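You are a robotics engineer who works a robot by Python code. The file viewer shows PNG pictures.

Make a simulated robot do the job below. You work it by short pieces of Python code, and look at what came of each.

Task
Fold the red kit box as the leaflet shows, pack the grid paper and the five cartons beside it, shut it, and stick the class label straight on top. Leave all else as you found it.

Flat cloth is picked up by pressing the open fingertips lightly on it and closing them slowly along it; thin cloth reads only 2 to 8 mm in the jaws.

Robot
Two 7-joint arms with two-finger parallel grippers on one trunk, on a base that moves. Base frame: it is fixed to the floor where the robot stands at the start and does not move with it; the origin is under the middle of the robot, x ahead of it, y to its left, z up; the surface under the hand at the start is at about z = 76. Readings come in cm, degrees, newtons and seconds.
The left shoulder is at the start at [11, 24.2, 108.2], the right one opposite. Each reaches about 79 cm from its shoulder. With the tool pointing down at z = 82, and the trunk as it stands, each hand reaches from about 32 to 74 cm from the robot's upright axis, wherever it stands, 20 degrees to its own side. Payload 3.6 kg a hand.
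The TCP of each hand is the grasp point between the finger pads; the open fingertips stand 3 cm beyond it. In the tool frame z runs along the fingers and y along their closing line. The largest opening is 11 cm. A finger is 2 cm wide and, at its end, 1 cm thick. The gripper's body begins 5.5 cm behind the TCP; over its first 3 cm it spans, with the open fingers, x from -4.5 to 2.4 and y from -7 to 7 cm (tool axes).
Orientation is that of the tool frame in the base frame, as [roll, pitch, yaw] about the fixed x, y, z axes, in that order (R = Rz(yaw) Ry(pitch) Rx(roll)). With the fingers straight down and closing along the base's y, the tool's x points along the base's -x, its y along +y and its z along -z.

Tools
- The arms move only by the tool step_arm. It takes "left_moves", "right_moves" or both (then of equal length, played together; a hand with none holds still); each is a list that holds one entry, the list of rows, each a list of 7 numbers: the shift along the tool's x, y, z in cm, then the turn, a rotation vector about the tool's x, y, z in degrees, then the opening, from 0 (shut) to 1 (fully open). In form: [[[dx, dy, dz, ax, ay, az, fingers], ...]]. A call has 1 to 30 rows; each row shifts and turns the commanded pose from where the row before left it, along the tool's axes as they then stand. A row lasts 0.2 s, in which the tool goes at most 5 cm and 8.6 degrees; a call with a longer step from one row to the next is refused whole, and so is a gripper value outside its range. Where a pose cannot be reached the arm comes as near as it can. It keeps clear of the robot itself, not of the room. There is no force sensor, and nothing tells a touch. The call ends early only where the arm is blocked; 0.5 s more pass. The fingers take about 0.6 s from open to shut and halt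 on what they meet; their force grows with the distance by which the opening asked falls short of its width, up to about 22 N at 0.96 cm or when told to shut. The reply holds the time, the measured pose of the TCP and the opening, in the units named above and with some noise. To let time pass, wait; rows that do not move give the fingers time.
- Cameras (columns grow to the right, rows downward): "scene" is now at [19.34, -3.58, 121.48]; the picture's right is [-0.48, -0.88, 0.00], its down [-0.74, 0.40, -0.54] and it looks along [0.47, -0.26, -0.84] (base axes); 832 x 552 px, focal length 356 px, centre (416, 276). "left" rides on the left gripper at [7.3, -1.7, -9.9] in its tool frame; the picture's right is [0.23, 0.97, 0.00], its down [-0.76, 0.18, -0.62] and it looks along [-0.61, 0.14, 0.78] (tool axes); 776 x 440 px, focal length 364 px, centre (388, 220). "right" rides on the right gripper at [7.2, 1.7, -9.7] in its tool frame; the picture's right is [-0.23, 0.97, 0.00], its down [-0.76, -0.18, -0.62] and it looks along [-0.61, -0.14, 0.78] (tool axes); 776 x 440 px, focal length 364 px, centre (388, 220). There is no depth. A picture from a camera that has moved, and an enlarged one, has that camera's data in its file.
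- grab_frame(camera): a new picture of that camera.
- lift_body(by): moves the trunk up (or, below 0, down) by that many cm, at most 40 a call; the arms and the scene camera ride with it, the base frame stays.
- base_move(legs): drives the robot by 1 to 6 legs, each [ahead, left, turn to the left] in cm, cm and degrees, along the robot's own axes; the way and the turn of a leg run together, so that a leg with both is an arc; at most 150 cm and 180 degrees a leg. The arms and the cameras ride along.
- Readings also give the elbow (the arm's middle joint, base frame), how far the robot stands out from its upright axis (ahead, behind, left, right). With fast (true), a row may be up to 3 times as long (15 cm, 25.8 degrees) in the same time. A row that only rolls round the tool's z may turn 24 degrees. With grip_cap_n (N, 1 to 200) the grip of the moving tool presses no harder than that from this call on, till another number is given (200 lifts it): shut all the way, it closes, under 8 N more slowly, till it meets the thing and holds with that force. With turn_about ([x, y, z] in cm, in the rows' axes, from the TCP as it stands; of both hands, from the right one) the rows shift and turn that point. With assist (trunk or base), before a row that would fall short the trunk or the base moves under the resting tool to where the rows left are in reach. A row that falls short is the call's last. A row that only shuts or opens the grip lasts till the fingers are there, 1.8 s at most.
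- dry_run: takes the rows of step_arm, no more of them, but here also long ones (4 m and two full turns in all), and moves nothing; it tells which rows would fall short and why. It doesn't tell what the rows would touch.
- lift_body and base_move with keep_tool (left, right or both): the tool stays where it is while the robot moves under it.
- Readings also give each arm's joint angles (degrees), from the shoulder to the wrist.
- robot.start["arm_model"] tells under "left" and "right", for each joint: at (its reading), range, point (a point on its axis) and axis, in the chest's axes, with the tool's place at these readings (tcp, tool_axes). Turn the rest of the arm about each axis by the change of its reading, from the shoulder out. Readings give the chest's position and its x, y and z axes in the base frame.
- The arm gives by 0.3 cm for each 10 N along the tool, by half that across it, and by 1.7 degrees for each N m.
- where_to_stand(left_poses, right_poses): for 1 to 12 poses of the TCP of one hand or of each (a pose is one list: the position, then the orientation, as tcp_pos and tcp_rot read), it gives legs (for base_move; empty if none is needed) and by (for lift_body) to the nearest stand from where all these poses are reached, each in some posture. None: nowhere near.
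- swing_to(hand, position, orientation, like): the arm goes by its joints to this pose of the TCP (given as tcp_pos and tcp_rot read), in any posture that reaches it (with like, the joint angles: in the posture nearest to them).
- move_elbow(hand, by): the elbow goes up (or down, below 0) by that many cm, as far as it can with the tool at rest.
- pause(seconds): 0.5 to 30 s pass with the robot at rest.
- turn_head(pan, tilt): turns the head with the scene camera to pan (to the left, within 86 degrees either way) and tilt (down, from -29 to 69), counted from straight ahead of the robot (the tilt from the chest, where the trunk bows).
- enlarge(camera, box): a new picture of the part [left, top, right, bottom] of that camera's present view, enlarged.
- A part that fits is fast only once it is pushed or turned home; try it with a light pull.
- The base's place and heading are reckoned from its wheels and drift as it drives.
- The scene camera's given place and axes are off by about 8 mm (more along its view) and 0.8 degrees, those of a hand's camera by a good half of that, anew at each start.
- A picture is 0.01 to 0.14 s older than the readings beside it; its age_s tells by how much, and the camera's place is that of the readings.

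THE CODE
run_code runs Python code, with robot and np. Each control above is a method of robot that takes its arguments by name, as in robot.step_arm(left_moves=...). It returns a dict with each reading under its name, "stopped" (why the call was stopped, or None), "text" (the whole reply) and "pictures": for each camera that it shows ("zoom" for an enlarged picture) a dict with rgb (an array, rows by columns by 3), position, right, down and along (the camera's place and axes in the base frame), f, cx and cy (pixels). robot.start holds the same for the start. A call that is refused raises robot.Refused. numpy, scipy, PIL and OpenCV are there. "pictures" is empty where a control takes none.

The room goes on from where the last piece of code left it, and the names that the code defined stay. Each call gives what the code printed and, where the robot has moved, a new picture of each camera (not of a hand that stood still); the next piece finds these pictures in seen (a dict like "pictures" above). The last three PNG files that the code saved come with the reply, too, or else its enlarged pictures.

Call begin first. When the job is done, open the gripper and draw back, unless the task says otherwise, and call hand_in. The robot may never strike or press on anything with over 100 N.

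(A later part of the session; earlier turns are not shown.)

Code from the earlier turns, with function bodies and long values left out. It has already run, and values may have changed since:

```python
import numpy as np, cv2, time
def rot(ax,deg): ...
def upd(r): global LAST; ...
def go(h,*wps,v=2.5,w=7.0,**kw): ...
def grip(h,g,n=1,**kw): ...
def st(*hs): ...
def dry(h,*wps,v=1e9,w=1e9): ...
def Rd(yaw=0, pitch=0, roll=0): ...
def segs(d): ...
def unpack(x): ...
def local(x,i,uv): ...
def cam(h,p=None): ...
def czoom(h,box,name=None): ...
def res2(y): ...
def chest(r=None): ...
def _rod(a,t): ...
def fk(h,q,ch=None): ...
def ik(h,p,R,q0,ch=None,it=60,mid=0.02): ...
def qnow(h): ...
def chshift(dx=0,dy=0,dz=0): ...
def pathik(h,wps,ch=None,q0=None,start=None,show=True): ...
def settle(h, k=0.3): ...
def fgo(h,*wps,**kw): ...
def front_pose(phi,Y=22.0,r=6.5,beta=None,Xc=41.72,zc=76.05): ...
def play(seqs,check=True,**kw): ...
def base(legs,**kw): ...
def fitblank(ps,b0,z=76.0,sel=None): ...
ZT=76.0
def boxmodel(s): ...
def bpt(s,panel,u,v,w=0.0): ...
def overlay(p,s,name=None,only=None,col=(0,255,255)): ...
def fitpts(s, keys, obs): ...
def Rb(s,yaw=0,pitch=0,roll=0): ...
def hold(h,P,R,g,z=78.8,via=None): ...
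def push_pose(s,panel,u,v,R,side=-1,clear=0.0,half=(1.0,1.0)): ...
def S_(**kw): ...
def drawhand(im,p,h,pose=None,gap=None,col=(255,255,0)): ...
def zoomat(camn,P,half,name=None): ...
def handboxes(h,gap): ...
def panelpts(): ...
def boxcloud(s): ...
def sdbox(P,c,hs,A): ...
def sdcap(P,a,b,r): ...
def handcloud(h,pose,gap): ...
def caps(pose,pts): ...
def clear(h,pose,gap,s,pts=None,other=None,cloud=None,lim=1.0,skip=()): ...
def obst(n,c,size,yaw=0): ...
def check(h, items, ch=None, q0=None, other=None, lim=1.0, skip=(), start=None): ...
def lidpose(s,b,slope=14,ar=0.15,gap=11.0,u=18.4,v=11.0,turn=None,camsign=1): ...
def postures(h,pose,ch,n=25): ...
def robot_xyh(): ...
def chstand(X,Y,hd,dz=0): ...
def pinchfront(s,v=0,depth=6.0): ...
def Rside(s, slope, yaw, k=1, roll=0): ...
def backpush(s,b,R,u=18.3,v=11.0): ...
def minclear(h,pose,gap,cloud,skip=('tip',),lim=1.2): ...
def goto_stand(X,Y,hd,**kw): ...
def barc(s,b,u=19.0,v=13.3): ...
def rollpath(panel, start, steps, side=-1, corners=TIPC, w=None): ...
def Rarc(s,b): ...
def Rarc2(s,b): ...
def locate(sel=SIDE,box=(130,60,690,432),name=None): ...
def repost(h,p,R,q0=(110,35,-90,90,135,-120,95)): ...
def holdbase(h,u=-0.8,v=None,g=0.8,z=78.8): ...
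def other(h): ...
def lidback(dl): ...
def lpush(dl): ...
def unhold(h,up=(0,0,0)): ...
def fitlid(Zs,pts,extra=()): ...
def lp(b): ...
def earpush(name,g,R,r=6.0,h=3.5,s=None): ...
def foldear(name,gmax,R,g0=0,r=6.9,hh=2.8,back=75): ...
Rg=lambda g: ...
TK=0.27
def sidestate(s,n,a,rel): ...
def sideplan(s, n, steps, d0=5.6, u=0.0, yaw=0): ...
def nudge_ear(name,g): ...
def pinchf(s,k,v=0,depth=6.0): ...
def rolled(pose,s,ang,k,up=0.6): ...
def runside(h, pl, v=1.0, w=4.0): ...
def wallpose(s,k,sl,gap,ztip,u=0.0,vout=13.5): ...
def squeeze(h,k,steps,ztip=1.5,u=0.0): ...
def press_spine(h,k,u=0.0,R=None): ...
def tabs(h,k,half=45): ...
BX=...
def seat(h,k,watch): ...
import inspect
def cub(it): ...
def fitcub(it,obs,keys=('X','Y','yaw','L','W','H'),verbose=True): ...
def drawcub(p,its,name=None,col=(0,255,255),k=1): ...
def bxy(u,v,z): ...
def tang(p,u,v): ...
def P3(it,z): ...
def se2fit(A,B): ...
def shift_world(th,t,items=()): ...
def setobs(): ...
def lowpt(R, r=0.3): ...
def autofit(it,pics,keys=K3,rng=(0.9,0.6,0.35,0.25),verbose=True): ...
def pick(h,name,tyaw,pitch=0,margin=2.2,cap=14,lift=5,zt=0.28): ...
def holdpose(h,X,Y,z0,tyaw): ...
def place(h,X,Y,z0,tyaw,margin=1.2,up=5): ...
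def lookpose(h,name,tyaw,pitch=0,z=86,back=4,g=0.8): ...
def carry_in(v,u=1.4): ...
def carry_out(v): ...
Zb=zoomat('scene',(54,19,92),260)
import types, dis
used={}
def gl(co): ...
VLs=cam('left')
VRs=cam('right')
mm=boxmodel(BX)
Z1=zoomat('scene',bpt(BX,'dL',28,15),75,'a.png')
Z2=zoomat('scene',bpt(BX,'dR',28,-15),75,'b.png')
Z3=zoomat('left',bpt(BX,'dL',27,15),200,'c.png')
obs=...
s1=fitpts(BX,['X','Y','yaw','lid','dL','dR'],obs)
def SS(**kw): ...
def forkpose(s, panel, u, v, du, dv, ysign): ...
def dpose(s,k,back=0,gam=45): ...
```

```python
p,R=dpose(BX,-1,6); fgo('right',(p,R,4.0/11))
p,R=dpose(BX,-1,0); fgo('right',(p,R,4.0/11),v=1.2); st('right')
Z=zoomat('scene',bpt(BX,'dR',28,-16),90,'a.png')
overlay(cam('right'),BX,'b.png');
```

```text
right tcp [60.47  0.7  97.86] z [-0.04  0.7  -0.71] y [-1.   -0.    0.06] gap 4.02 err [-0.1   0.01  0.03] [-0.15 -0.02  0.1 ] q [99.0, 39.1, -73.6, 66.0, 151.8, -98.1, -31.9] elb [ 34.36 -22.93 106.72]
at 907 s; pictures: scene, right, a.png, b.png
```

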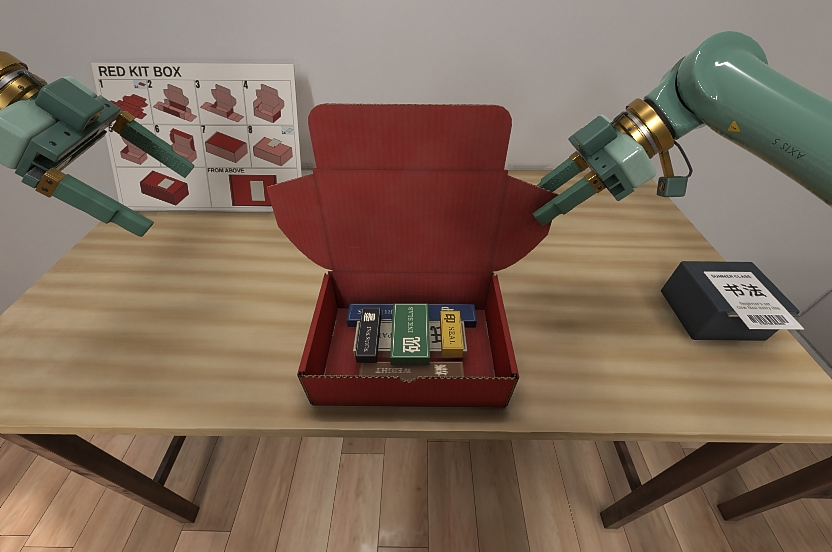

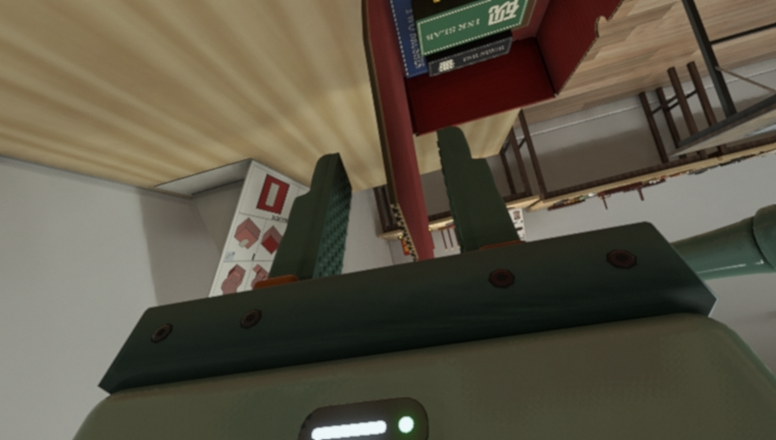

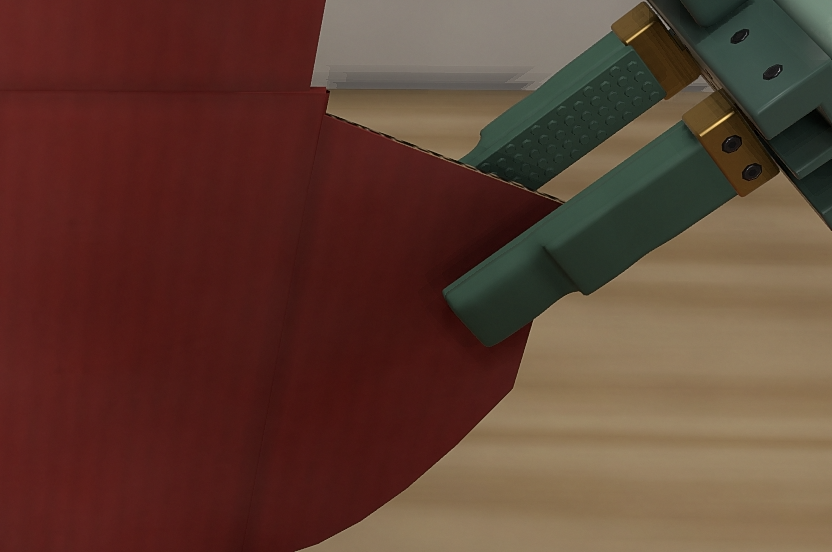

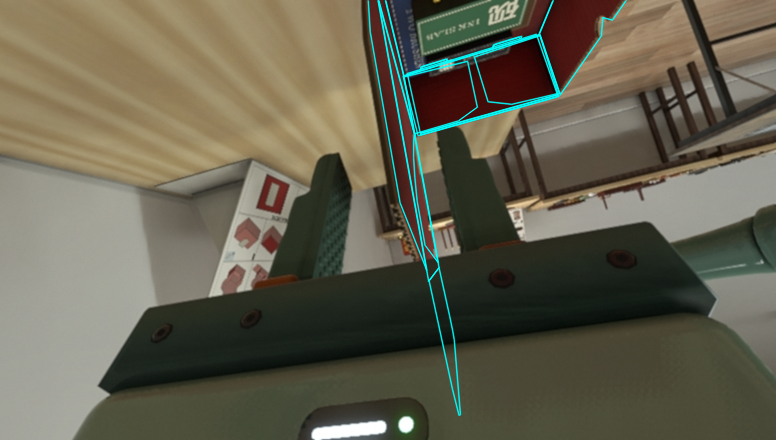

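```python
grip('right',0.0,2,grip_cap_n=10); st('right')
def darc(h,k,a0,a1,step=6.0,**kw):
    key='dL' if k>0 else 'dR'; n=max(1,int(np.ceil(abs(a1-a0)/step)))
    go(h,*[dpose(SS(**{key:a}),k) for a in np.linspace(a0,a1,n+1)[1:]],v=1.0,w=3.2,**kw)
darc('right',-1,BX['dR'],55); st('right')
Zb2=zoomat('scene',(54,19,92),260); overlay(Zb2,SS(dR=55),'a.png');
```

```text
right tcp [60.46  0.67 97.87] z [-0.04  0.7  -0.71] y [-1.   -0.    0.06] gap 0.26 err [-0.1  -0.03  0.04] [-0.15  0.05  0.07] q [99.0, 38.9, -73.5, 65.7, 152.0, -98.5, -31.8] elb [ 34.36 -22.93 106.72]
right tcp [55.39  3.31 98.16] z [ 0.54  0.41 -0.74] y [-0.58  0.82  0.04] gap 0.26 err [ 0.09 -0.16  0.02] [ 0.39 -0.28  0.4 ] q [106.7, 53.6, -85.8, 115.3, 91.8, -66.5, 51.8] elb [ 29.31 -28.65 109.62]
at 915 s; pictures: scene, right, a.png
```

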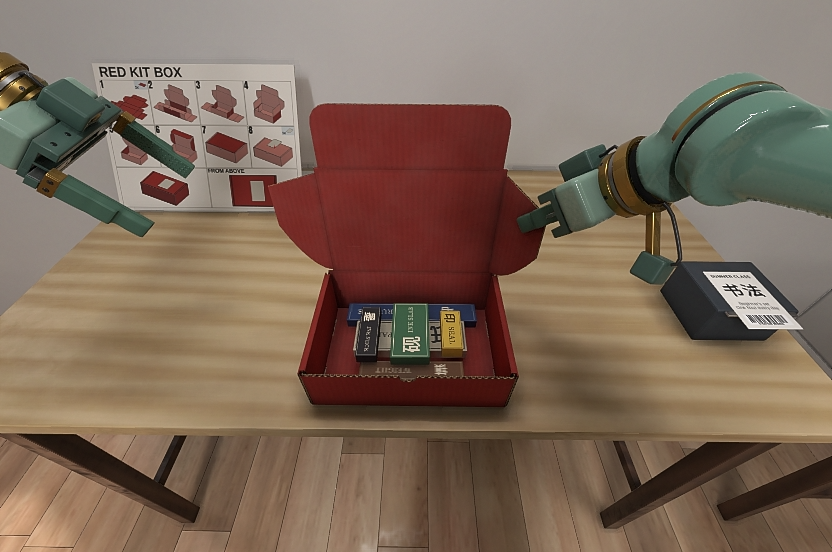

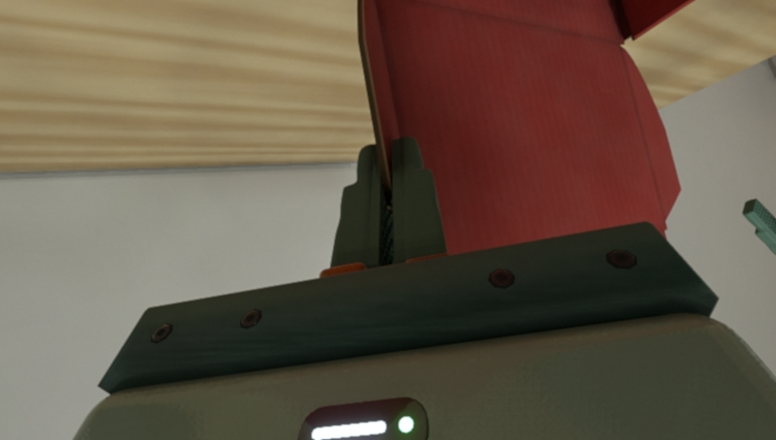

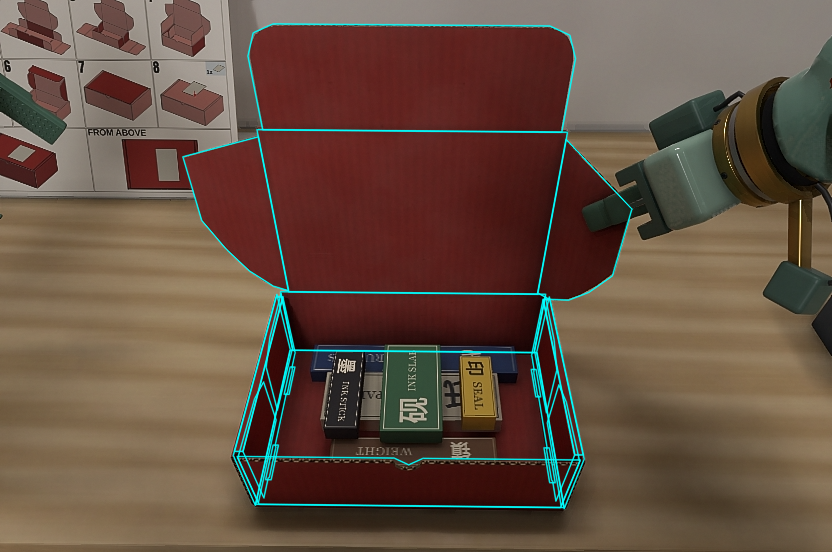

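```python
darc('right',-1,55,110); st('right')
Zb2=zoomat('scene',(54,19,92),260); overlay(Zb2,SS(dR=110),'a.png')
darc('right',-1,110,69); st('right')
grip('right',4/11,2)
p,R=dpose(SS(dR=69),-1,7); go('right',(p,R),v=1.5)
fgo('right',(np.array([50,-9,104.]),Rd(50,35),0.5))
Zb2=zoomat('scene',(54,19,92),260); overlay(Zb2,SS(dR=69),'b.png'); overlay(cam('right'),SS(dR=69),'c.png');
```

```text
right tcp [54.67  9.27 98.2 ] z [ 0.62 -0.25 -0.75] y [ 0.35  0.94 -0.02] gap 0.26 err [ 0.13 -0.13  0.02] [-0.07  0.08 -0.07] q [122.5, 21.7, -102.9, 108.3, 101.1, -112.5, 143.7] elb [ 37.18 -13.82 117.22]
right tcp [54.75  4.77 98.23] z [ 0.62  0.26 -0.74] y [-0.36  0.93  0.02] gap 0.26 err [ 0.19 -0.09  0.05] [ 0.18 -0.17  0.13] q [109.2, 48.1, -88.0, 119.4, 84.4, -79.3, 80.3] elb [ 31.48 -26.51 110.58]
at 926 s; pictures: scene, right, a.png, b.png, c.png
```

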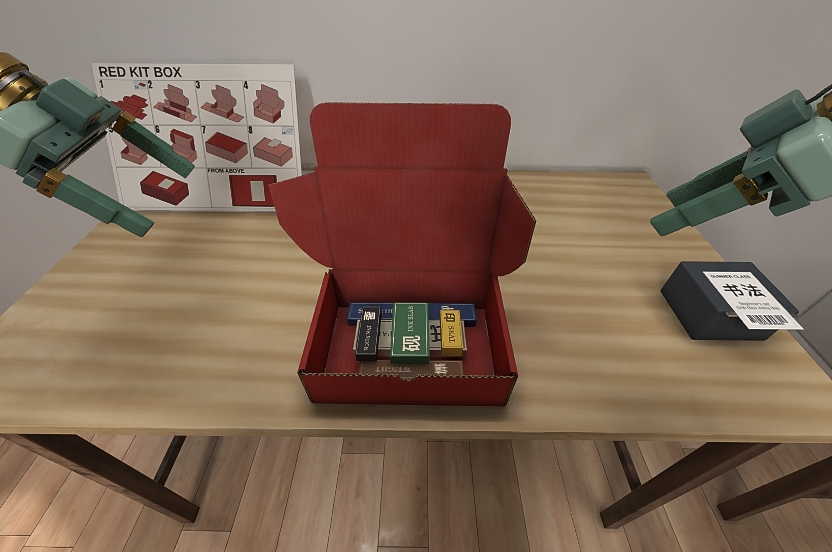

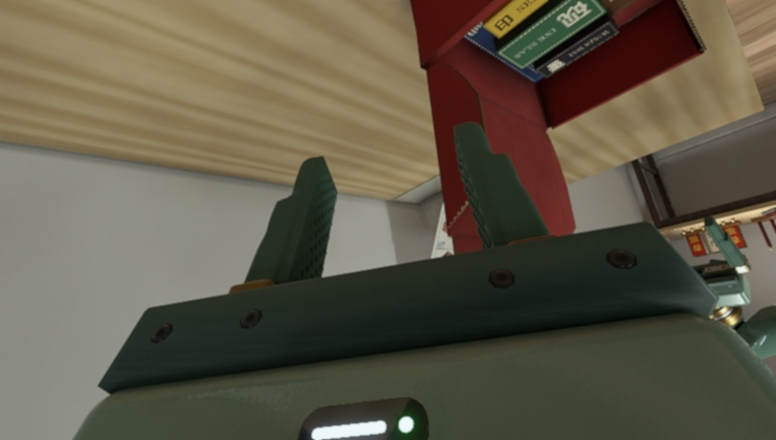

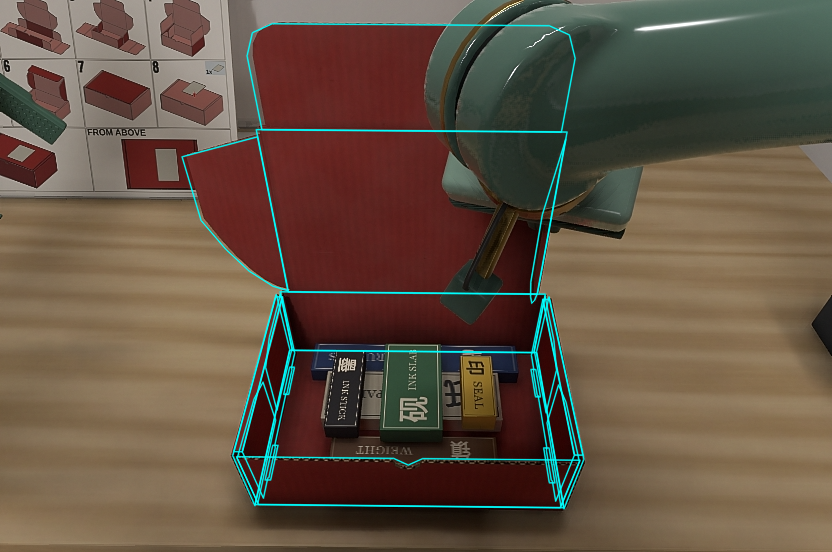

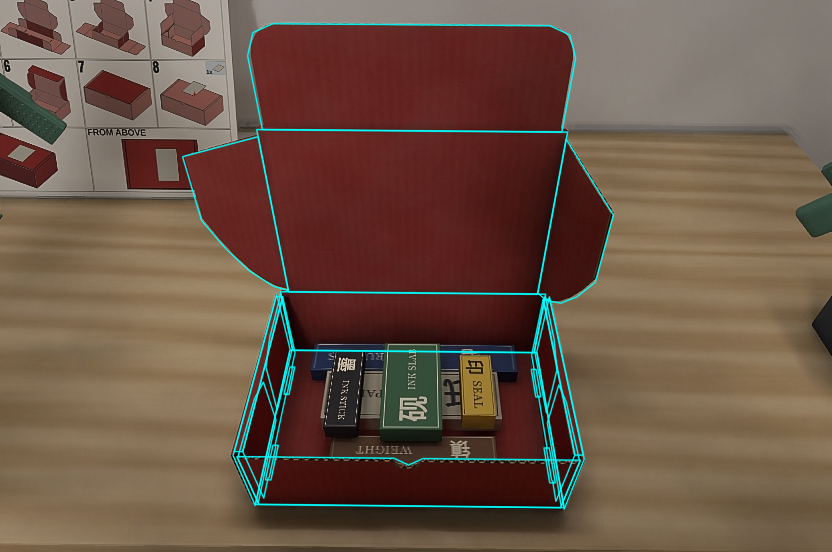

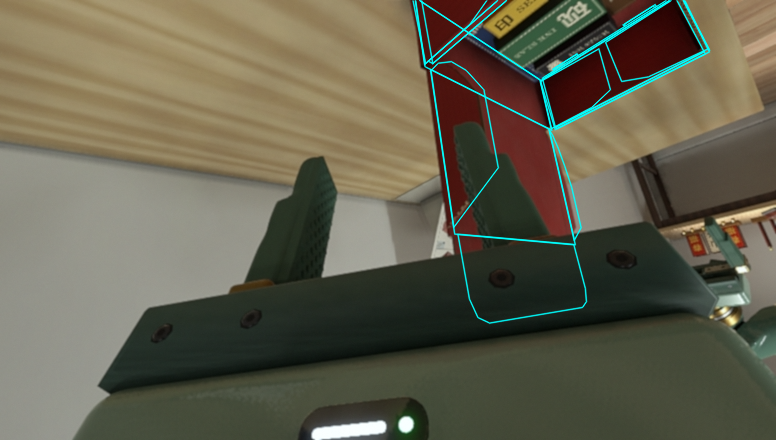

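```python
BX['dR']=69.0
p,R=dpose(SS(dL=-2),1,6); fgo('left',(p,R,6.5/11))
p,R=dpose(SS(dL=-2),1,0); fgo('left',(p,R,6.5/11),v=1.2); st('left')
Z=zoomat('scene',bpt(BX,'dL',28,16),90,'a.png')
```

```text
left tcp [61.1  38.25 97.7 ] z [-0.07 -0.71 -0.7 ] y [ 1.   -0.04 -0.06] gap 6.5 err [ 0.12  0.09 -0.07] [-0.13  0.11 -0.01] q [97.1, 34.2, -66.9, 57.6, 152.7, -108.1, -31.9] elb [ 34.75  58.4  105.74]
at 929 s; pictures: scene, left, a.png
```

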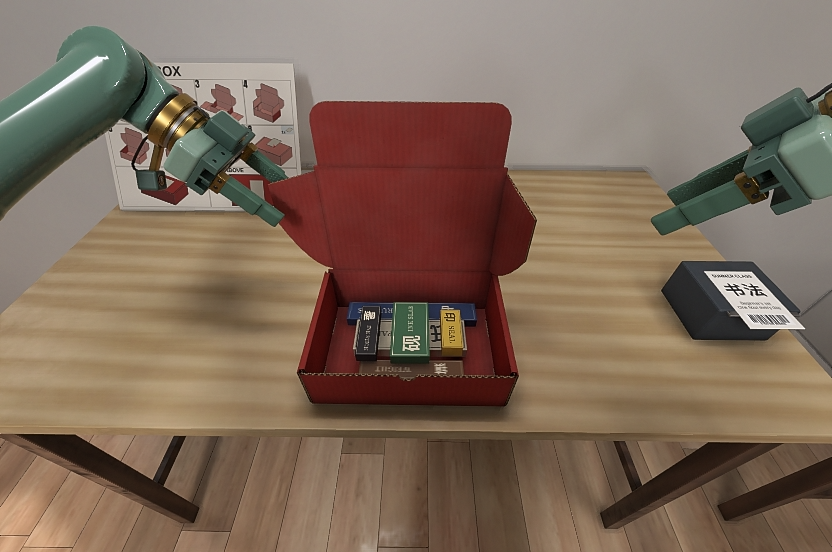

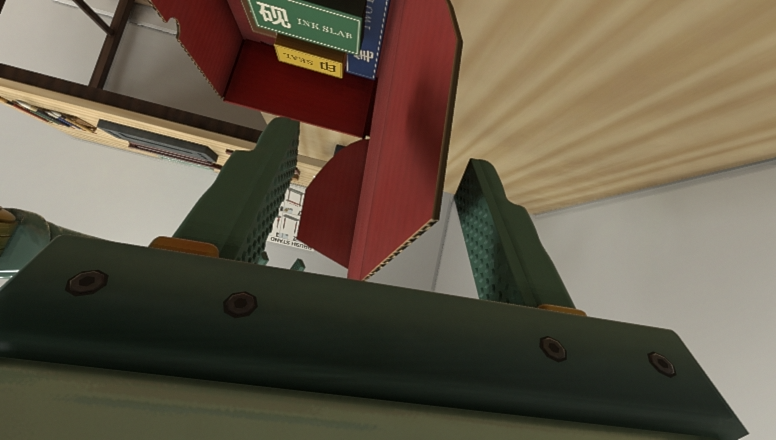

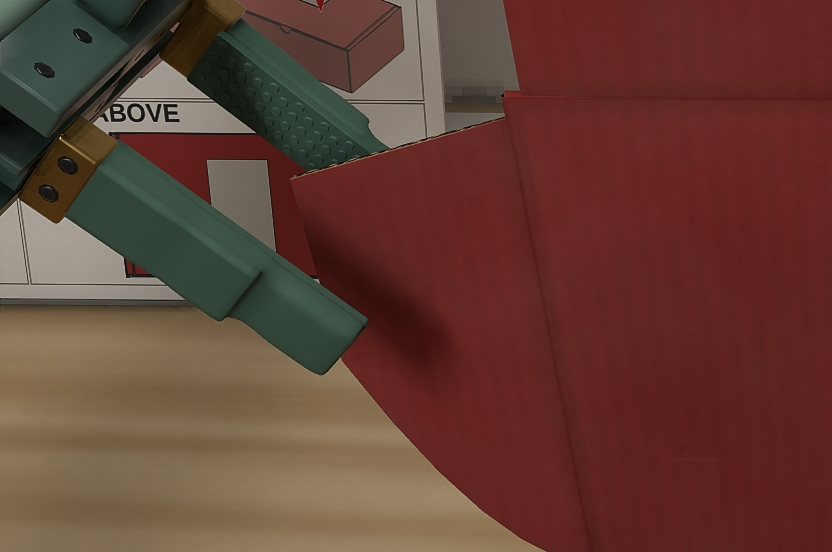

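```python
for g_ in (4.5,3.0,1.8,0.9): grip('left',g_/11,1)
grip('left',0.0,2,grip_cap_n=10); st('left')
darc('left',1,-2,55); st('left')
Zb2=zoomat('scene',(54,19,92),260); overlay(Zb2,SS(dL=55),'a.png')
darc('left',1,55,110); st('left')
darc('left',1,110,69); st('left')
grip('left',4/11,2)
p,R=dpose(SS(dL=69),1,7); go('left',(p,R),v=1.5)
fgo('left',(np.array([50,47,104.]),Rd(-50,35),0.5))
BX['dL']=69.0
Zb2=zoomat('scene',(54,19,92),260); overlay(Zb2,BX,'b.png'); overlay(cam('left'),BX,'c.png');
```

```text
left tcp [61.07 38.16 97.88] z [-0.07 -0.71 -0.7 ] y [ 1.   -0.04 -0.06] gap 0.25 err [ 0.09 -0.01  0.11] [-0.02 -0.24 -0.05] q [96.9, 34.5, -66.7, 58.1, 152.3, -107.9, -32.0] elb [ 34.54  58.37 105.89]
left tcp [55.35 35.43 98.08] z [ 0.54 -0.4  -0.74] y [ 0.57  0.82 -0.03] gap 0.28 err [-0.05  0.03 -0.06] [-0.03 -0.4   0.34] q [99.2, 53.0, -76.6, 113.9, 93.1, -71.5, 48.6] elb [ 28.19  66.34 107.41]
left tcp [54.46 29.44 98.34] z [ 0.62  0.24 -0.75] y [-0.34  0.94  0.02] gap 0.27 err [-0.14 -0.03  0.16] [-0.    0.06  0.3 ] q [116.7, 24.0, -96.5, 109.2, 99.6, -118.0, 142.4] elb [ 36.26  53.38 114.39]
left tcp [54.81 33.93 98.26] z [ 0.62 -0.25 -0.74] y [ 0.36  0.93 -0.02] gap 0.27 err [ 0.15 -0.07  0.08] [ 0.03 -0.25  0.07] q [102.3, 48.4, -79.8, 118.6, 85.3, -83.1, 76.3] elb [ 30.39  64.24 108.22]
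at 949 s; pictures: scene, left, a.png, b.png, c.png
```

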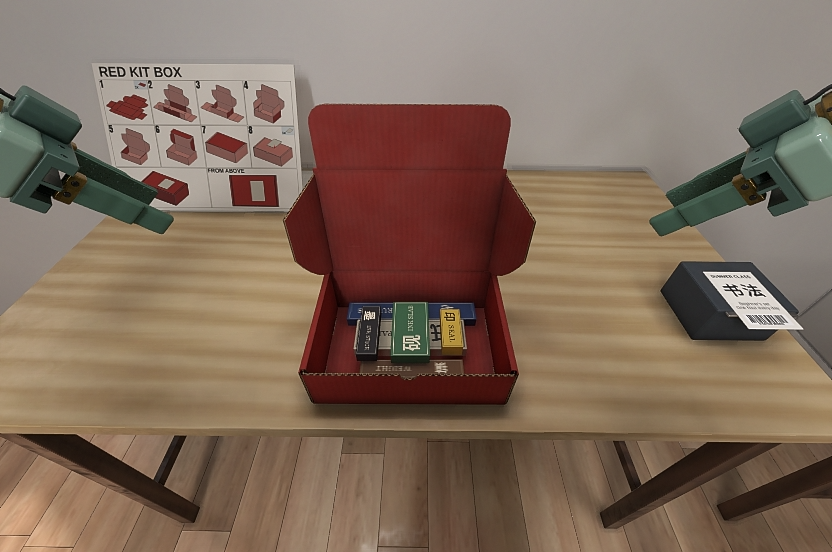

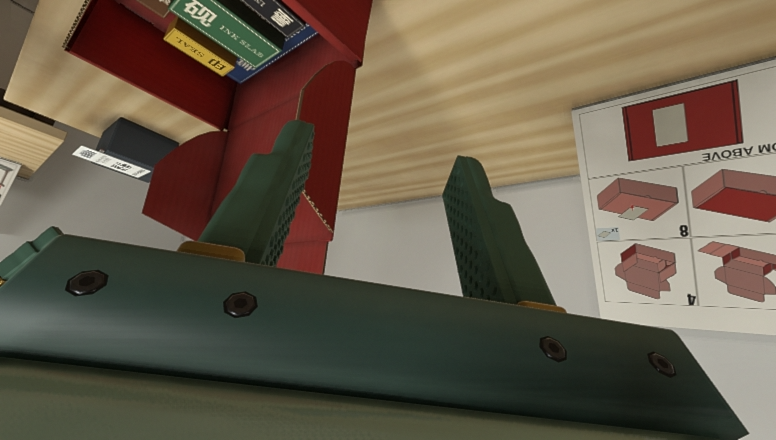

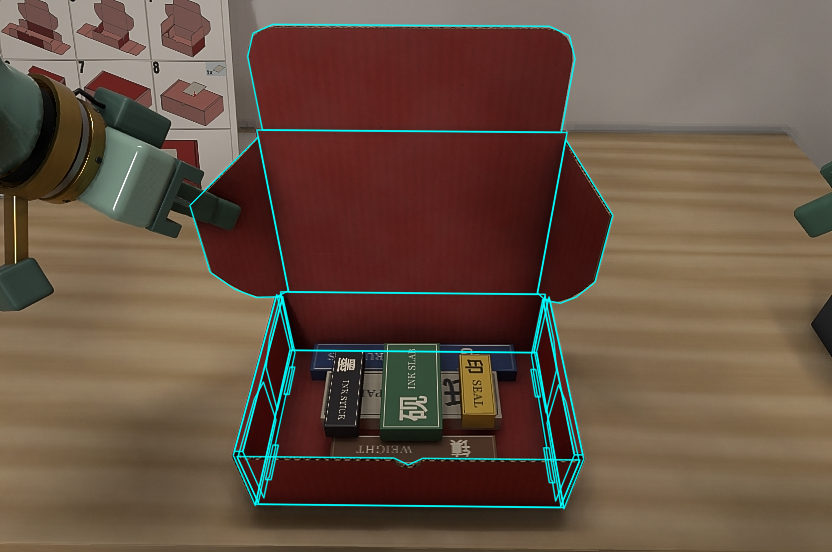

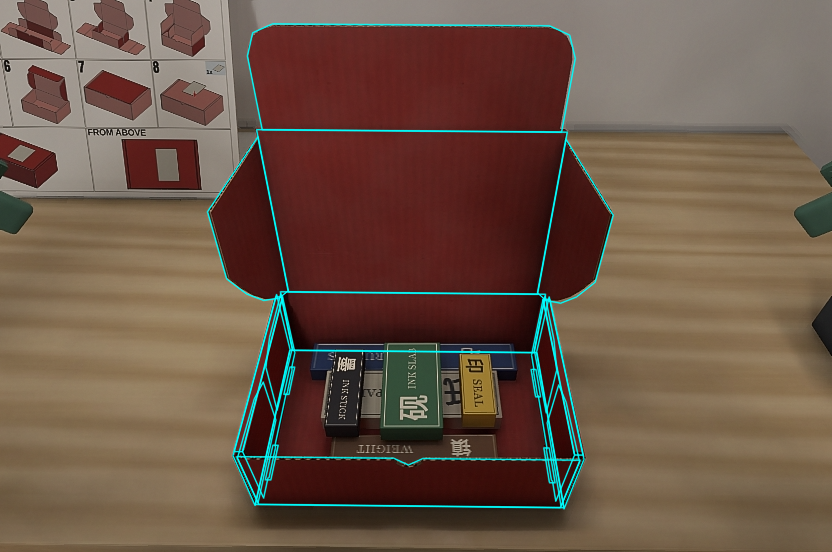

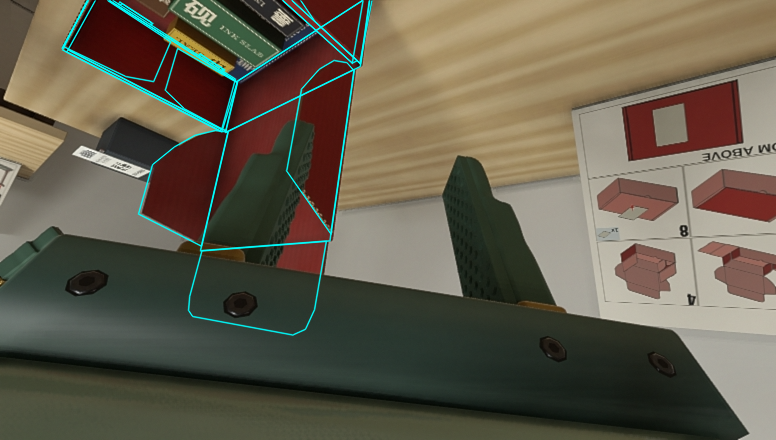

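```python
BX['X']+=0.1; BX['tuck']=0.5
def tpose(s,back=0,gam=50,v0=2.0,k=1):
    du,dv=-np.cos(np.radians(gam)),-k*np.sin(np.radians(gam))
    return forkpose(s,'tuck',39.3-back*du,v0-back*dv,du,dv,-k)
its=[('appr',tpose(BX,7),4,BX)]+[(str(a),tpose(SS(tuck=a)),0.27,SS(tuck=a)) for a in (0.5,30,60,90,110)]+[('rel',tpose(SS(tuck=68),7),3,SS(tuck=68))]
check('left',its,lim=1.5,other=other('left'))
print(tpose(BX)[1].round(2))
print(dry('left',(np.array([52,42,113.]),Rd(-70,45)),*[i[1] for i in its]))
```

```text
appr [ 61.6  29.1 113.1] ik 0.0 mg 19 [ 105   16  -42   48  145 -124   -7] elb [ 38  50 111] {}
0.5 [ 61.3  23.7 108.6] ik 0.0 mg 29 [  98   12  -41   55  135 -115   -8] elb [ 39  48 107] {'tip+:tuck': -0.0, 'fin+:tuck': -0.0, 'tip-:tuck': 0.0, 'fin-:tuck': 0.0, 'rail:tuck': 1.13}
30 [ 57.7  23.7 107.8] ik 0.0 mg 44 [ 83  21 -35  91 110 -98 -18] elb [ 36  53 100] {'tip+:tuck': -0.0, 'fin+:tuck': 0.0, 'tip-:tuck': -0.0, 'fin-:tuck': -0.0, 'rail:tuck': 1.13}
60 [ 54.8  23.7 105.3] ik 0.0 mg 30 [ 65  23 -30 114  83 -81 -38] elb [32 54 92] {'tip+:tuck': -0.0, 'fin+:tuck': -0.0, 'tip-:tuck': 0.0, 'fin-:tuck': 0.0, 'rail:tuck': 1.13}
90 [ 53.6  23.7 101.7] ik 0.0 mg 23 [ 45  22 -26 121  62 -53 -76] elb [25 54 84] {'tip+:tuck': -0.0, 'fin+:tuck': -0.0, 'tip-:tuck': -0.0, 'fin-:tuck': 0.0, 'rail:tuck': 1.13, 'cam:dL': 1.31}
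110 [53.9 23.7 99.2] ik 0.0 mg 29 [  42   28  -34  115   64  -21 -112] elb [23 56 84] {'tip+:tuck': -0.0, 'fin+:tuck': -0.0, 'tip-:tuck': 0.0, 'fin-:tuck': 0.0, 'rail:tuck': 1.13, 'cam:dL': 1.3}
rel [ 50.3  29.1 106.4] ik 0.0 mg 17 [ 58  35 -23 127  85 -75 -42] elb [27 60 91] {}
[[-0.04  1.   -0.04]
 [ 0.64 -0.   -0.77]
 [-0.77 -0.05 -0.64]]
every row is in reach
at 949 s; pictures: scene
```

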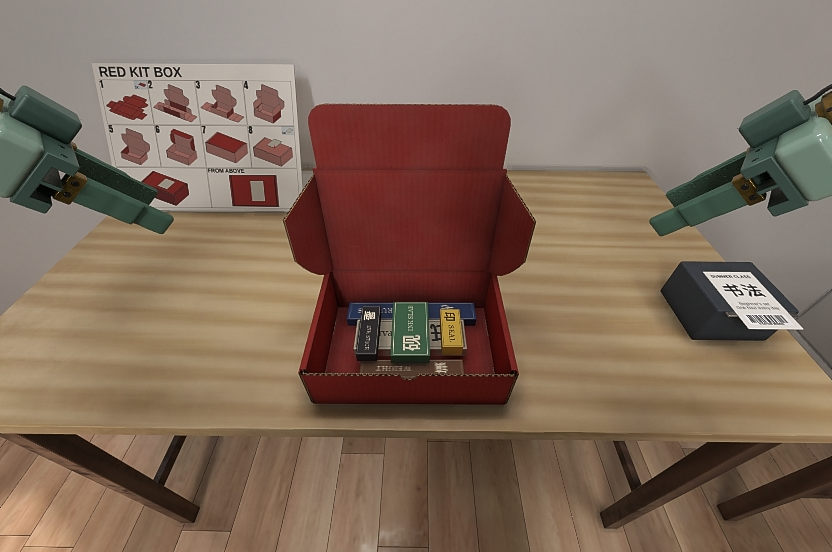

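```python
TP=dict(gam=43,v0=0.5)
its=[('appr',tpose(BX,7,**TP),4,BX)]+[(str(a),tpose(SS(tuck=a),**TP),0.27,SS(tuck=a)) for a in (0.5,60,90,108)]+[('rel',tpose(SS(tuck=68),7,**TP),3,SS(tuck=68))]
check('left',its,lim=2.5,other=other('left'),skip=('tuck',))
print(dry('left',(np.array([52,42,113.]),Rd(-70,45)),*[i[1] for i in its]))
fgo('left',(np.array([52,42,114.]),Rd(-70,45)),(*tpose(BX,7,**TP),4/11))
fgo('left',(*tpose(BX,0,**TP),4/11),v=1.2); st('left')
upd(robot.turn_head(pan=0,tilt=38))
Z=zoomat('scene',bpt(BX,'tuck',38,3),130,'a.png')
```

```text
appr [ 61.6  26.7 114. ] ik 0.0 mg 21 [ 110   10  -46   41  143 -128   -4] elb [ 38  47 114] {}
0.5 [ 61.3  22.  108.9] ik 0.0 mg 30 [ 103    8  -45   50  134 -119   -6] elb [ 39  46 109] {}
60 [ 54.6  22.  105.5] ik 0.0 mg 28 [ 71  24 -39 116  75 -82 -25] elb [33 54 94] {}
90 [ 53.4  22.  101.7] ik 0.0 mg 20 [ 50  25 -38 124  40 -51 -53] elb [26 55 86] {'cam:dL': 1.34}
108 [53.6 22.  99.4] ik 0.0 mg 26 [ 42  26 -39 118  21 -24 -70] elb [23 55 84] {'cam:dL': -0.06}
rel [ 49.5  26.8 106.8] ik 0.0 mg 12 [ 65  35 -33 132  74 -80 -26] elb [29 60 93] {}
every row is in reach
left tcp [ 61.49  21.78 108.87] z [-0.04 -0.68 -0.73] y [ 1.   -0.   -0.05] gap 3.97 err [ 0.1  -0.12 -0.  ] [0.02 0.09 0.03] q [107.2, 11.6, -59.2, 49.0, 142.4, -110.1, -11.9] elb [ 38.65  46.95 111.5 ]
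at 955 s; pictures: scene, left, a.png
```

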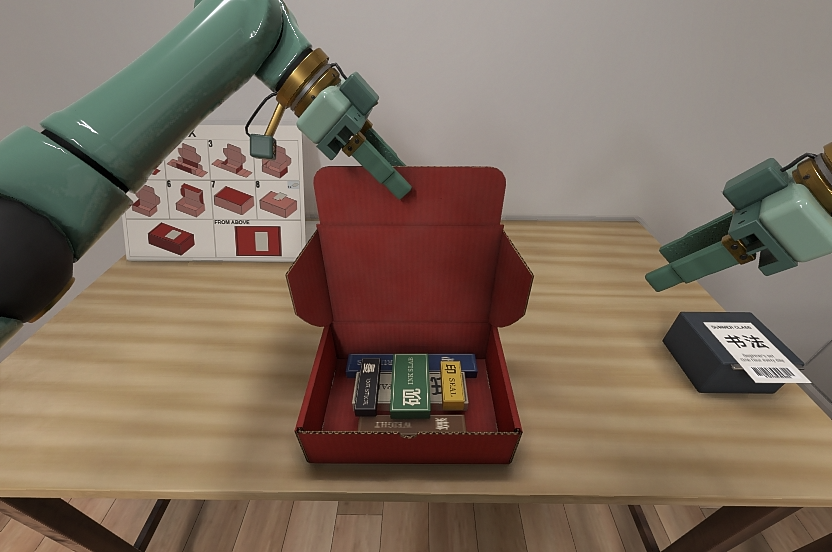

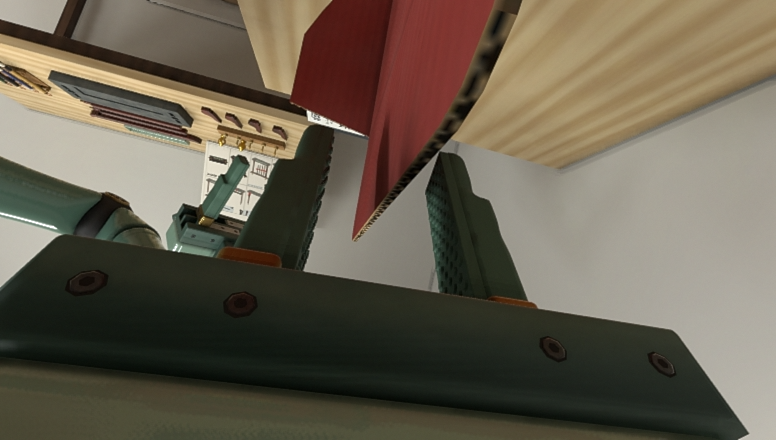

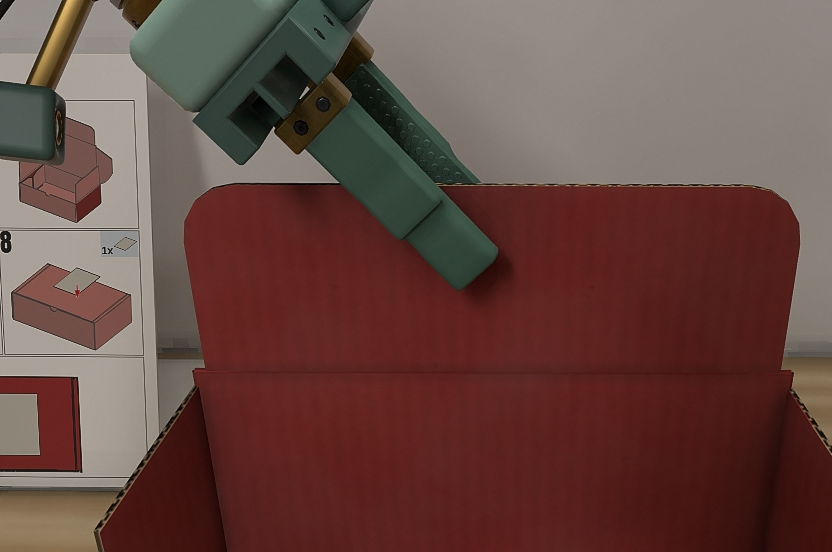

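```python
for TP in (dict(gam=32,v0=1.5),dict(gam=28,v0=3)):
    its=[(str(a),tpose(SS(tuck=a),**TP),0.27,SS(tuck=a)) for a in (0.5,30,60,90,108)]+[('b',tpose(SS(tuck=68),**TP),3,SS(tuck=68)),('rel',tpose(SS(tuck=68),5,**TP),3,SS(tuck=68))]
    check('left',its,lim=3.5,other=other('left'),skip=('tuck',))
    print(dry('left',*[i[1] for i in its]))
```

```text
0.5 [ 61.4  22.5 109.2] ik 0.0 mg 24 [ 110    7  -57   43  140 -124   -5] elb [ 39  44 113] {}
30 [ 57.4  22.5 108.4] ik 0.0 mg 46 [  98   23  -54   92  109 -101   -4] elb [ 37  53 107] {}
60 [ 54.3  22.5 105.7] ik 0.0 mg 24 [ 83  30 -53 120  70 -87  -7] elb [ 34  57 100] {}
90 [ 53.   22.5 101.8] ik 0.0 mg 16 [ 62  33 -55 128  18 -62 -18] elb [29 58 91] {}
108 [53.3 22.5 99.3] ik 0.0 mg 22 [ 49  31 -54 122 -20 -39 -18] elb [25 57 86] {'cam:dL': 2.38}
b [ 53.8  22.5 104.7] ik 0.0 mg 20 [ 77  31 -52 124  58 -83 -10] elb [33 57 97] {}
rel [ 50.   25.2 106.5] ik 0.0 mg 11 [ 78  37 -50 133  64 -88  -4] elb [32 60 98] {}
every row is in reach
0.5 [ 61.4  23.8 109.3] ik 0.0 mg 22 [ 112    7  -60   41  142 -127   -4] elb [ 38  44 114] {}
30 [ 57.4  23.8 108.5] ik 0.0 mg 47 [ 101   24  -56   92  110 -103   -2] elb [ 37  54 108] {}
60 [ 54.2  23.8 105.7] ik 0.0 mg 23 [ 86  32 -56 121  71 -89  -2] elb [ 34  58 101] {}
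90 [ 52.9  23.9 101.8] ik 0.0 mg 14 [ 66  36 -60 130  16 -67  -9] elb [29 59 93] {}
108 [53.2 23.9 99.3] ik 0.0 mg 21 [ 54  35 -61 123 -25 -48  -5] elb [26 59 89] {'cam:dL': 3.35}
b [ 53.7  23.8 104.7] ik 0.0 mg 18 [ 79  33 -55 126  58 -86  -4] elb [33 58 98] {}
rel [ 49.7  26.2 106.6] ik 0.0 mg 9 [ 81  38 -53 135  65 -92   2] elb [ 32  60 100] {}
every row is in reach
at 955 s; pictures: scene
```

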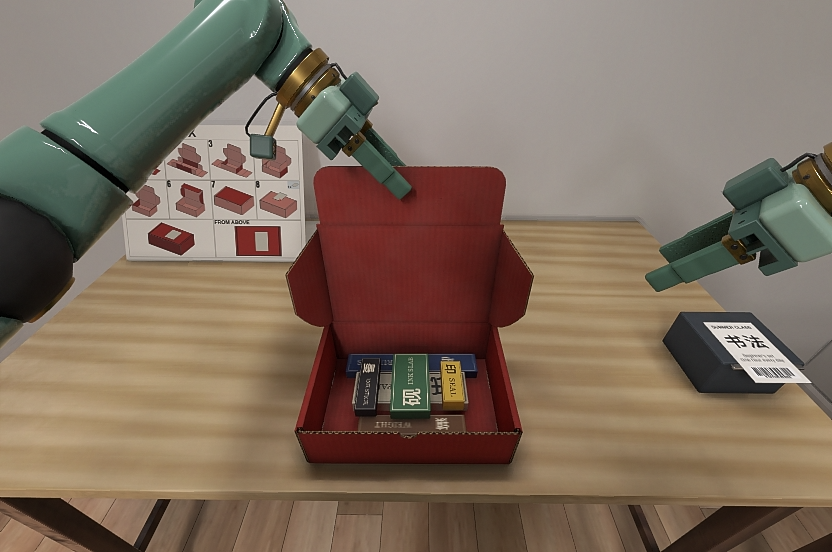

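```python
TP=dict(gam=31,v0=1.5)
fgo('left',(*tpose(BX,0,**TP),4/11),v=1.0,w=4)
for g_ in (2.5,1.2): grip('left',g_/11,1)
grip('left',0.0,2,grip_cap_n=14); st('left')
def tarc(a0,a1,step=6.0):
    n=max(1,int(np.ceil(abs(a1-a0)/step)))
    go('left',*[tpose(SS(tuck=a),**TP) for a in np.linspace(a0,a1,n+1)[1:]],v=1.0,w=3.0)
tarc(0.5,50); st('left')
Zb2=zoomat('scene',(54,19,94),260); overlay(Zb2,SS(tuck=50),'a.png')
tarc(50,102); st('left')
Zb2=zoomat('scene',(54,19,94),260); overlay(Zb2,SS(tuck=102),'b.png')
tarc(102,64); st('left')
grip('left',4/11,2)
go('left',tpose(SS(tuck=64),5,**TP),v=1.2)
```

```text
left tcp [ 61.32  22.6  109.26] z [-0.04 -0.52 -0.86] y [ 1.   -0.   -0.05] gap 0.24 err [-0.07  0.13  0.01] [-0.12 -0.1   0.12] q [113.0, 7.3, -64.2, 42.4, 143.8, -120.2, -7.3] elb [ 38.44  44.64 114.46]
left tcp [ 55.2   22.39 106.91] z [ 0.62 -0.52 -0.59] y [ 0.69 -0.    0.73] gap 0.27 err [ 0.03 -0.09  0.14] [ 0.01 -0.07 -0.11] q [94.4, 30.6, -59.4, 111.8, 84.5, -86.3, -3.3] elb [ 35.58  56.94 104.99]
left tcp [ 53.    22.45 100.19] z [ 0.84 -0.52  0.13] y [-0.15  0.    0.99] gap 0.26 err [-0.08 -0.04  0.09] [-0.04 -0.27 -0.1 ] q [60.4, 35.2, -63.5, 125.0, -10.2, -51.4, -7.8] elb [27.64 58.98 90.48]
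left tcp [ 54.28  22.42 105.16] z [ 0.74 -0.52 -0.42] y [ 0.49 -0.01  0.87] gap 0.26 err [ 0.26 -0.07 -0.05] [ 0.09 -0.18 -0.25] q [85.2, 32.6, -58.6, 121.7, 63.1, -81.3, -4.6] elb [ 34.09  57.66 100.6 ]
at 972 s; pictures: scene, left, a.png, b.png
```

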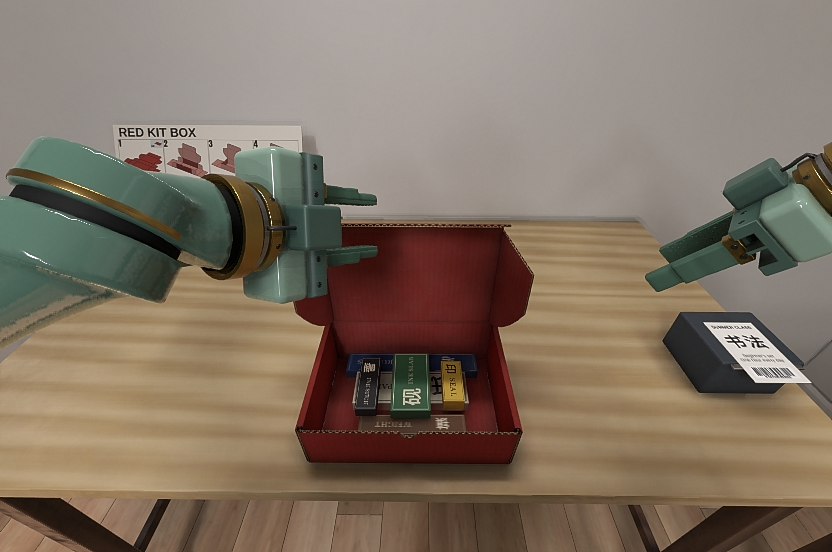

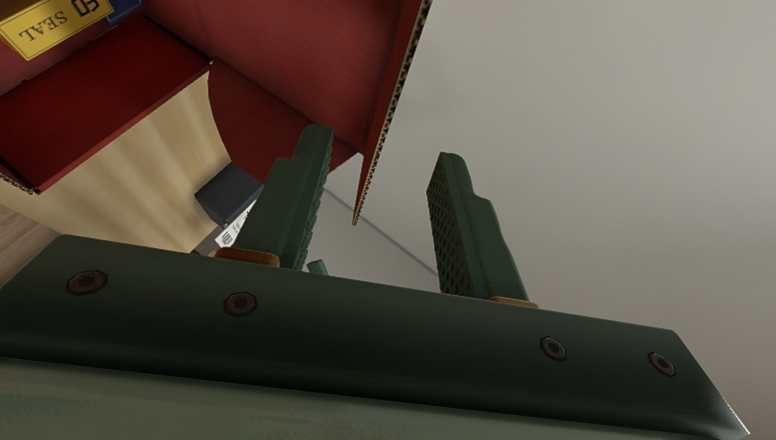

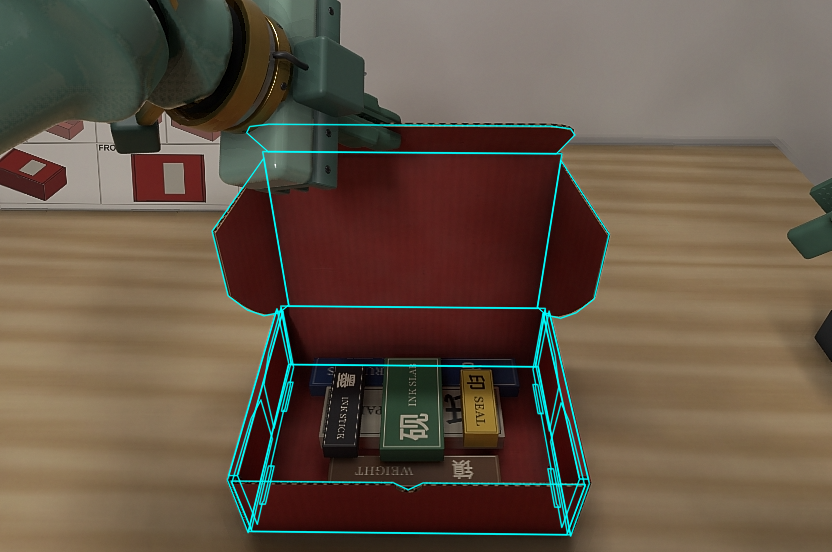

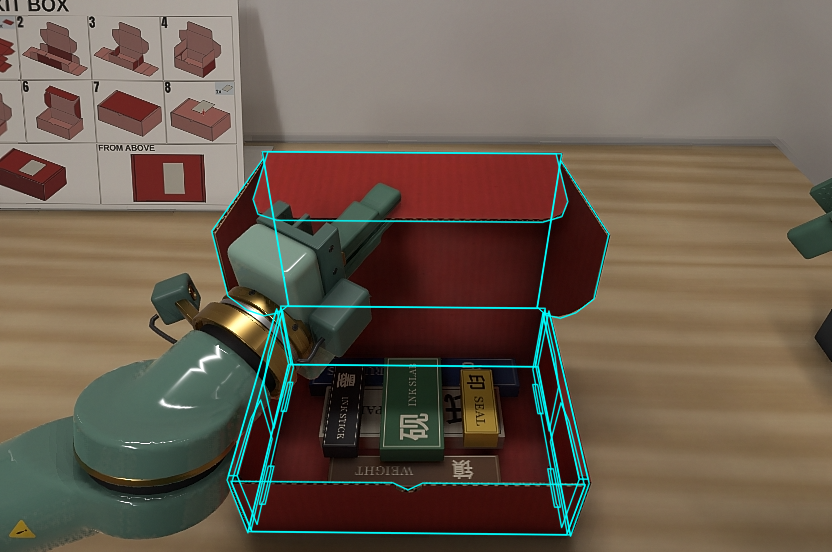

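```python
BX['tuck']=63.0
def dpush(s,k,clear=0.0,u=28.5,d=3.6,pitch=55):
    al=s['lid']+s['b']-86.56
    R=rot([0,0,1],s['yaw'])@rot([0,1,0],-al)@Rd(-90*k,pitch)
    return push_pose(s,'dL' if k>0 else 'dR',u,k*(12.25+d),R,-1,clear)
def SL(al,phi,tk=63.0):
    bb=min(90,86.72+al*0.2); return SS(b=bb,lid=al+86.56-bb,dL=phi,dR=phi,tuck=tk)
x=dpush(BX,1); print(type(x),x if not isinstance(x,tuple) else x[0], bpt(BX,'dL',28.5,15.85))
```

```text
<class 'tuple'> [57.7 36.4 97.8] [57.32 32.97 96.1 ]
at 972 s; pictures: none, as the robot has not moved
```

```python
seq=[(0,69),(0,83),(0,97),(15,97),(30,95),(45,93),(52,92)]
for k,h in ((1,'left'),(-1,'right')):
    its=[('appr',dpush(BX,k,2.5),0,BX)]+[(f'{a}/{p}',dpush(SL(a,p),k),0,SL(a,p)) for a,p in seq]
    check(h,its,lim=1.5)
fgo('left',(np.array([48,36,108.]),Rd(-50,60),0.0),(np.array([52,45,102.]),Rd(-80,55)),dpush(BX,1,2.5))
fgo('right',(np.array([52,-6,102.]),Rd(80,55),0.0),dpush(BX,-1,2.5)); st('left','right')
upd(robot.turn_head(pan=0,tilt=45))
Zb2=zoomat('scene',(54,19,92),260); overlay(Zb2,BX,'a.png'); overlay(cam('left'),BX,'b.png'); overlay(cam('right'),BX,'c.png');
```

```text
appr [58.6 38.7 97.7] ik 0.0 mg 20 [  79   37  -42   71  144 -108  -28] elb [32 60 99] {}
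0/69 [57.7 36.4 97.8] ik 0.0 mg 23 [  77   36  -40   76  141 -105  -25] elb [32 60 99] {'tip+:dL': 0.42, 'tip-:dL': 0.14}
0/83 [57.2 35.4 97.8] ik 0.0 mg 24 [  76   36  -39   78  140 -105  -23] elb [32 60 98] {'tip+:dL': 0.2, 'tip-:dL': 0.09}
0/97 [57.  34.5 97.8] ik 0.0 mg 26 [  76   35  -38   79  138 -104  -22] elb [32 59 98] {'tip+:dL': 0.11, 'tip-:dL': 0.17}
15/97 [53.2 34.5 96.6] ik 0.0 mg 38 [ 63  40 -30  99 126 -93 -30] elb [28 62 94] {'tip+:dL': 0.11, 'tip-:dL': 0.17}
30/95 [50.3 34.6 94.6] ik 0.0 mg 31 [ 48  43 -22 113 114 -82 -43] elb [23 63 90] {'tip+:dL': 0.1, 'tip-:dL': 0.13}
45/93 [48.  34.7 91.9] ik 0.0 mg 23 [ 33  41 -13 121 103 -72 -60] elb [18 63 87] {'tip+:dL': 0.08, 'tip-:dL': 0.09}
52/92 [47.2 34.8 90.4] ik 0.0 mg 21 [ 26  38 -10 123 100 -68 -70] elb [15 62 85] {'tip+:dL': 0.07, 'tip-:dL': 0.07}
appr [58.5  0.1 97.7] ik 0.0 mg 21 [  78   39  -43   75  143 -103  -27] elb [ 32 -24  99] {}
0/69 [57.6  2.5 97.8] ik 0.0 mg 25 [  77   38  -41   80  139 -101  -24] elb [ 32 -23  98] {'tip+:dR': 0.06, 'tip-:dR': 0.37}
0/83 [57.1  3.5 97.8] ik 0.0 mg 26 [  76   37  -40   82  138 -100  -22] elb [ 32 -23  98] {'tip+:dR': 0.06, 'tip-:dR': 0.17}
0/97 [56.9  4.3 97.8] ik 0.0 mg 28 [  75   36  -40   83  136 -100  -21] elb [ 33 -22  98] {'tip+:dR': 0.19, 'tip-:dR': 0.11}
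15/97 [53.1  4.4 96.6] ik 0.0 mg 41 [ 63  42 -32 102 123 -89 -29] elb [ 28 -25  94] {'tip+:dR': 0.19, 'tip-:dR': 0.11}
30/95 [50.2  4.3 94.6] ik 0.0 mg 29 [ 49  44 -24 115 111 -78 -40] elb [ 24 -26  91] {'tip+:dR': 0.14, 'tip-:dR': 0.1}
45/93 [47.9  4.2 91.9] ik 0.0 mg 20 [ 33  43 -17 124  99 -67 -57] elb [ 19 -26  87] {'tip+:dR': 0.1, 'tip-:dR': 0.08}
52/92 [47.1  4.1 90.4] ik 0.0 mg 18 [ 26  41 -14 126  94 -62 -67] elb [ 16 -26  86] {'tip+:dR': 0.07, 'tip-:dR': 0.07}
left tcp [58.65 38.52 97.71] z [ 0.   -0.82 -0.58] y [1. 0. 0.] gap 0.0 err [ 0.04 -0.14 -0.03] [ 0.24 -0.06  0.25] q [81.2, 38.8, -45.1, 71.9, 145.2, -104.9, -28.8] elb [32.06 61.   99.82]
right tcp [58.68  0.19 97.65] z [ 0.    0.82 -0.58] y [-1. -0. -0.] gap 0.0 err [ 0.15  0.05 -0.07] [-0.14 -0.04  0.15] q [94.1, 46.5, -71.4, 75.1, 154.8, -87.1, -41.0] elb [ 31.86 -25.75 104.73]
at 980 s; pictures: scene, right, left, a.png, b.png, c.png
```

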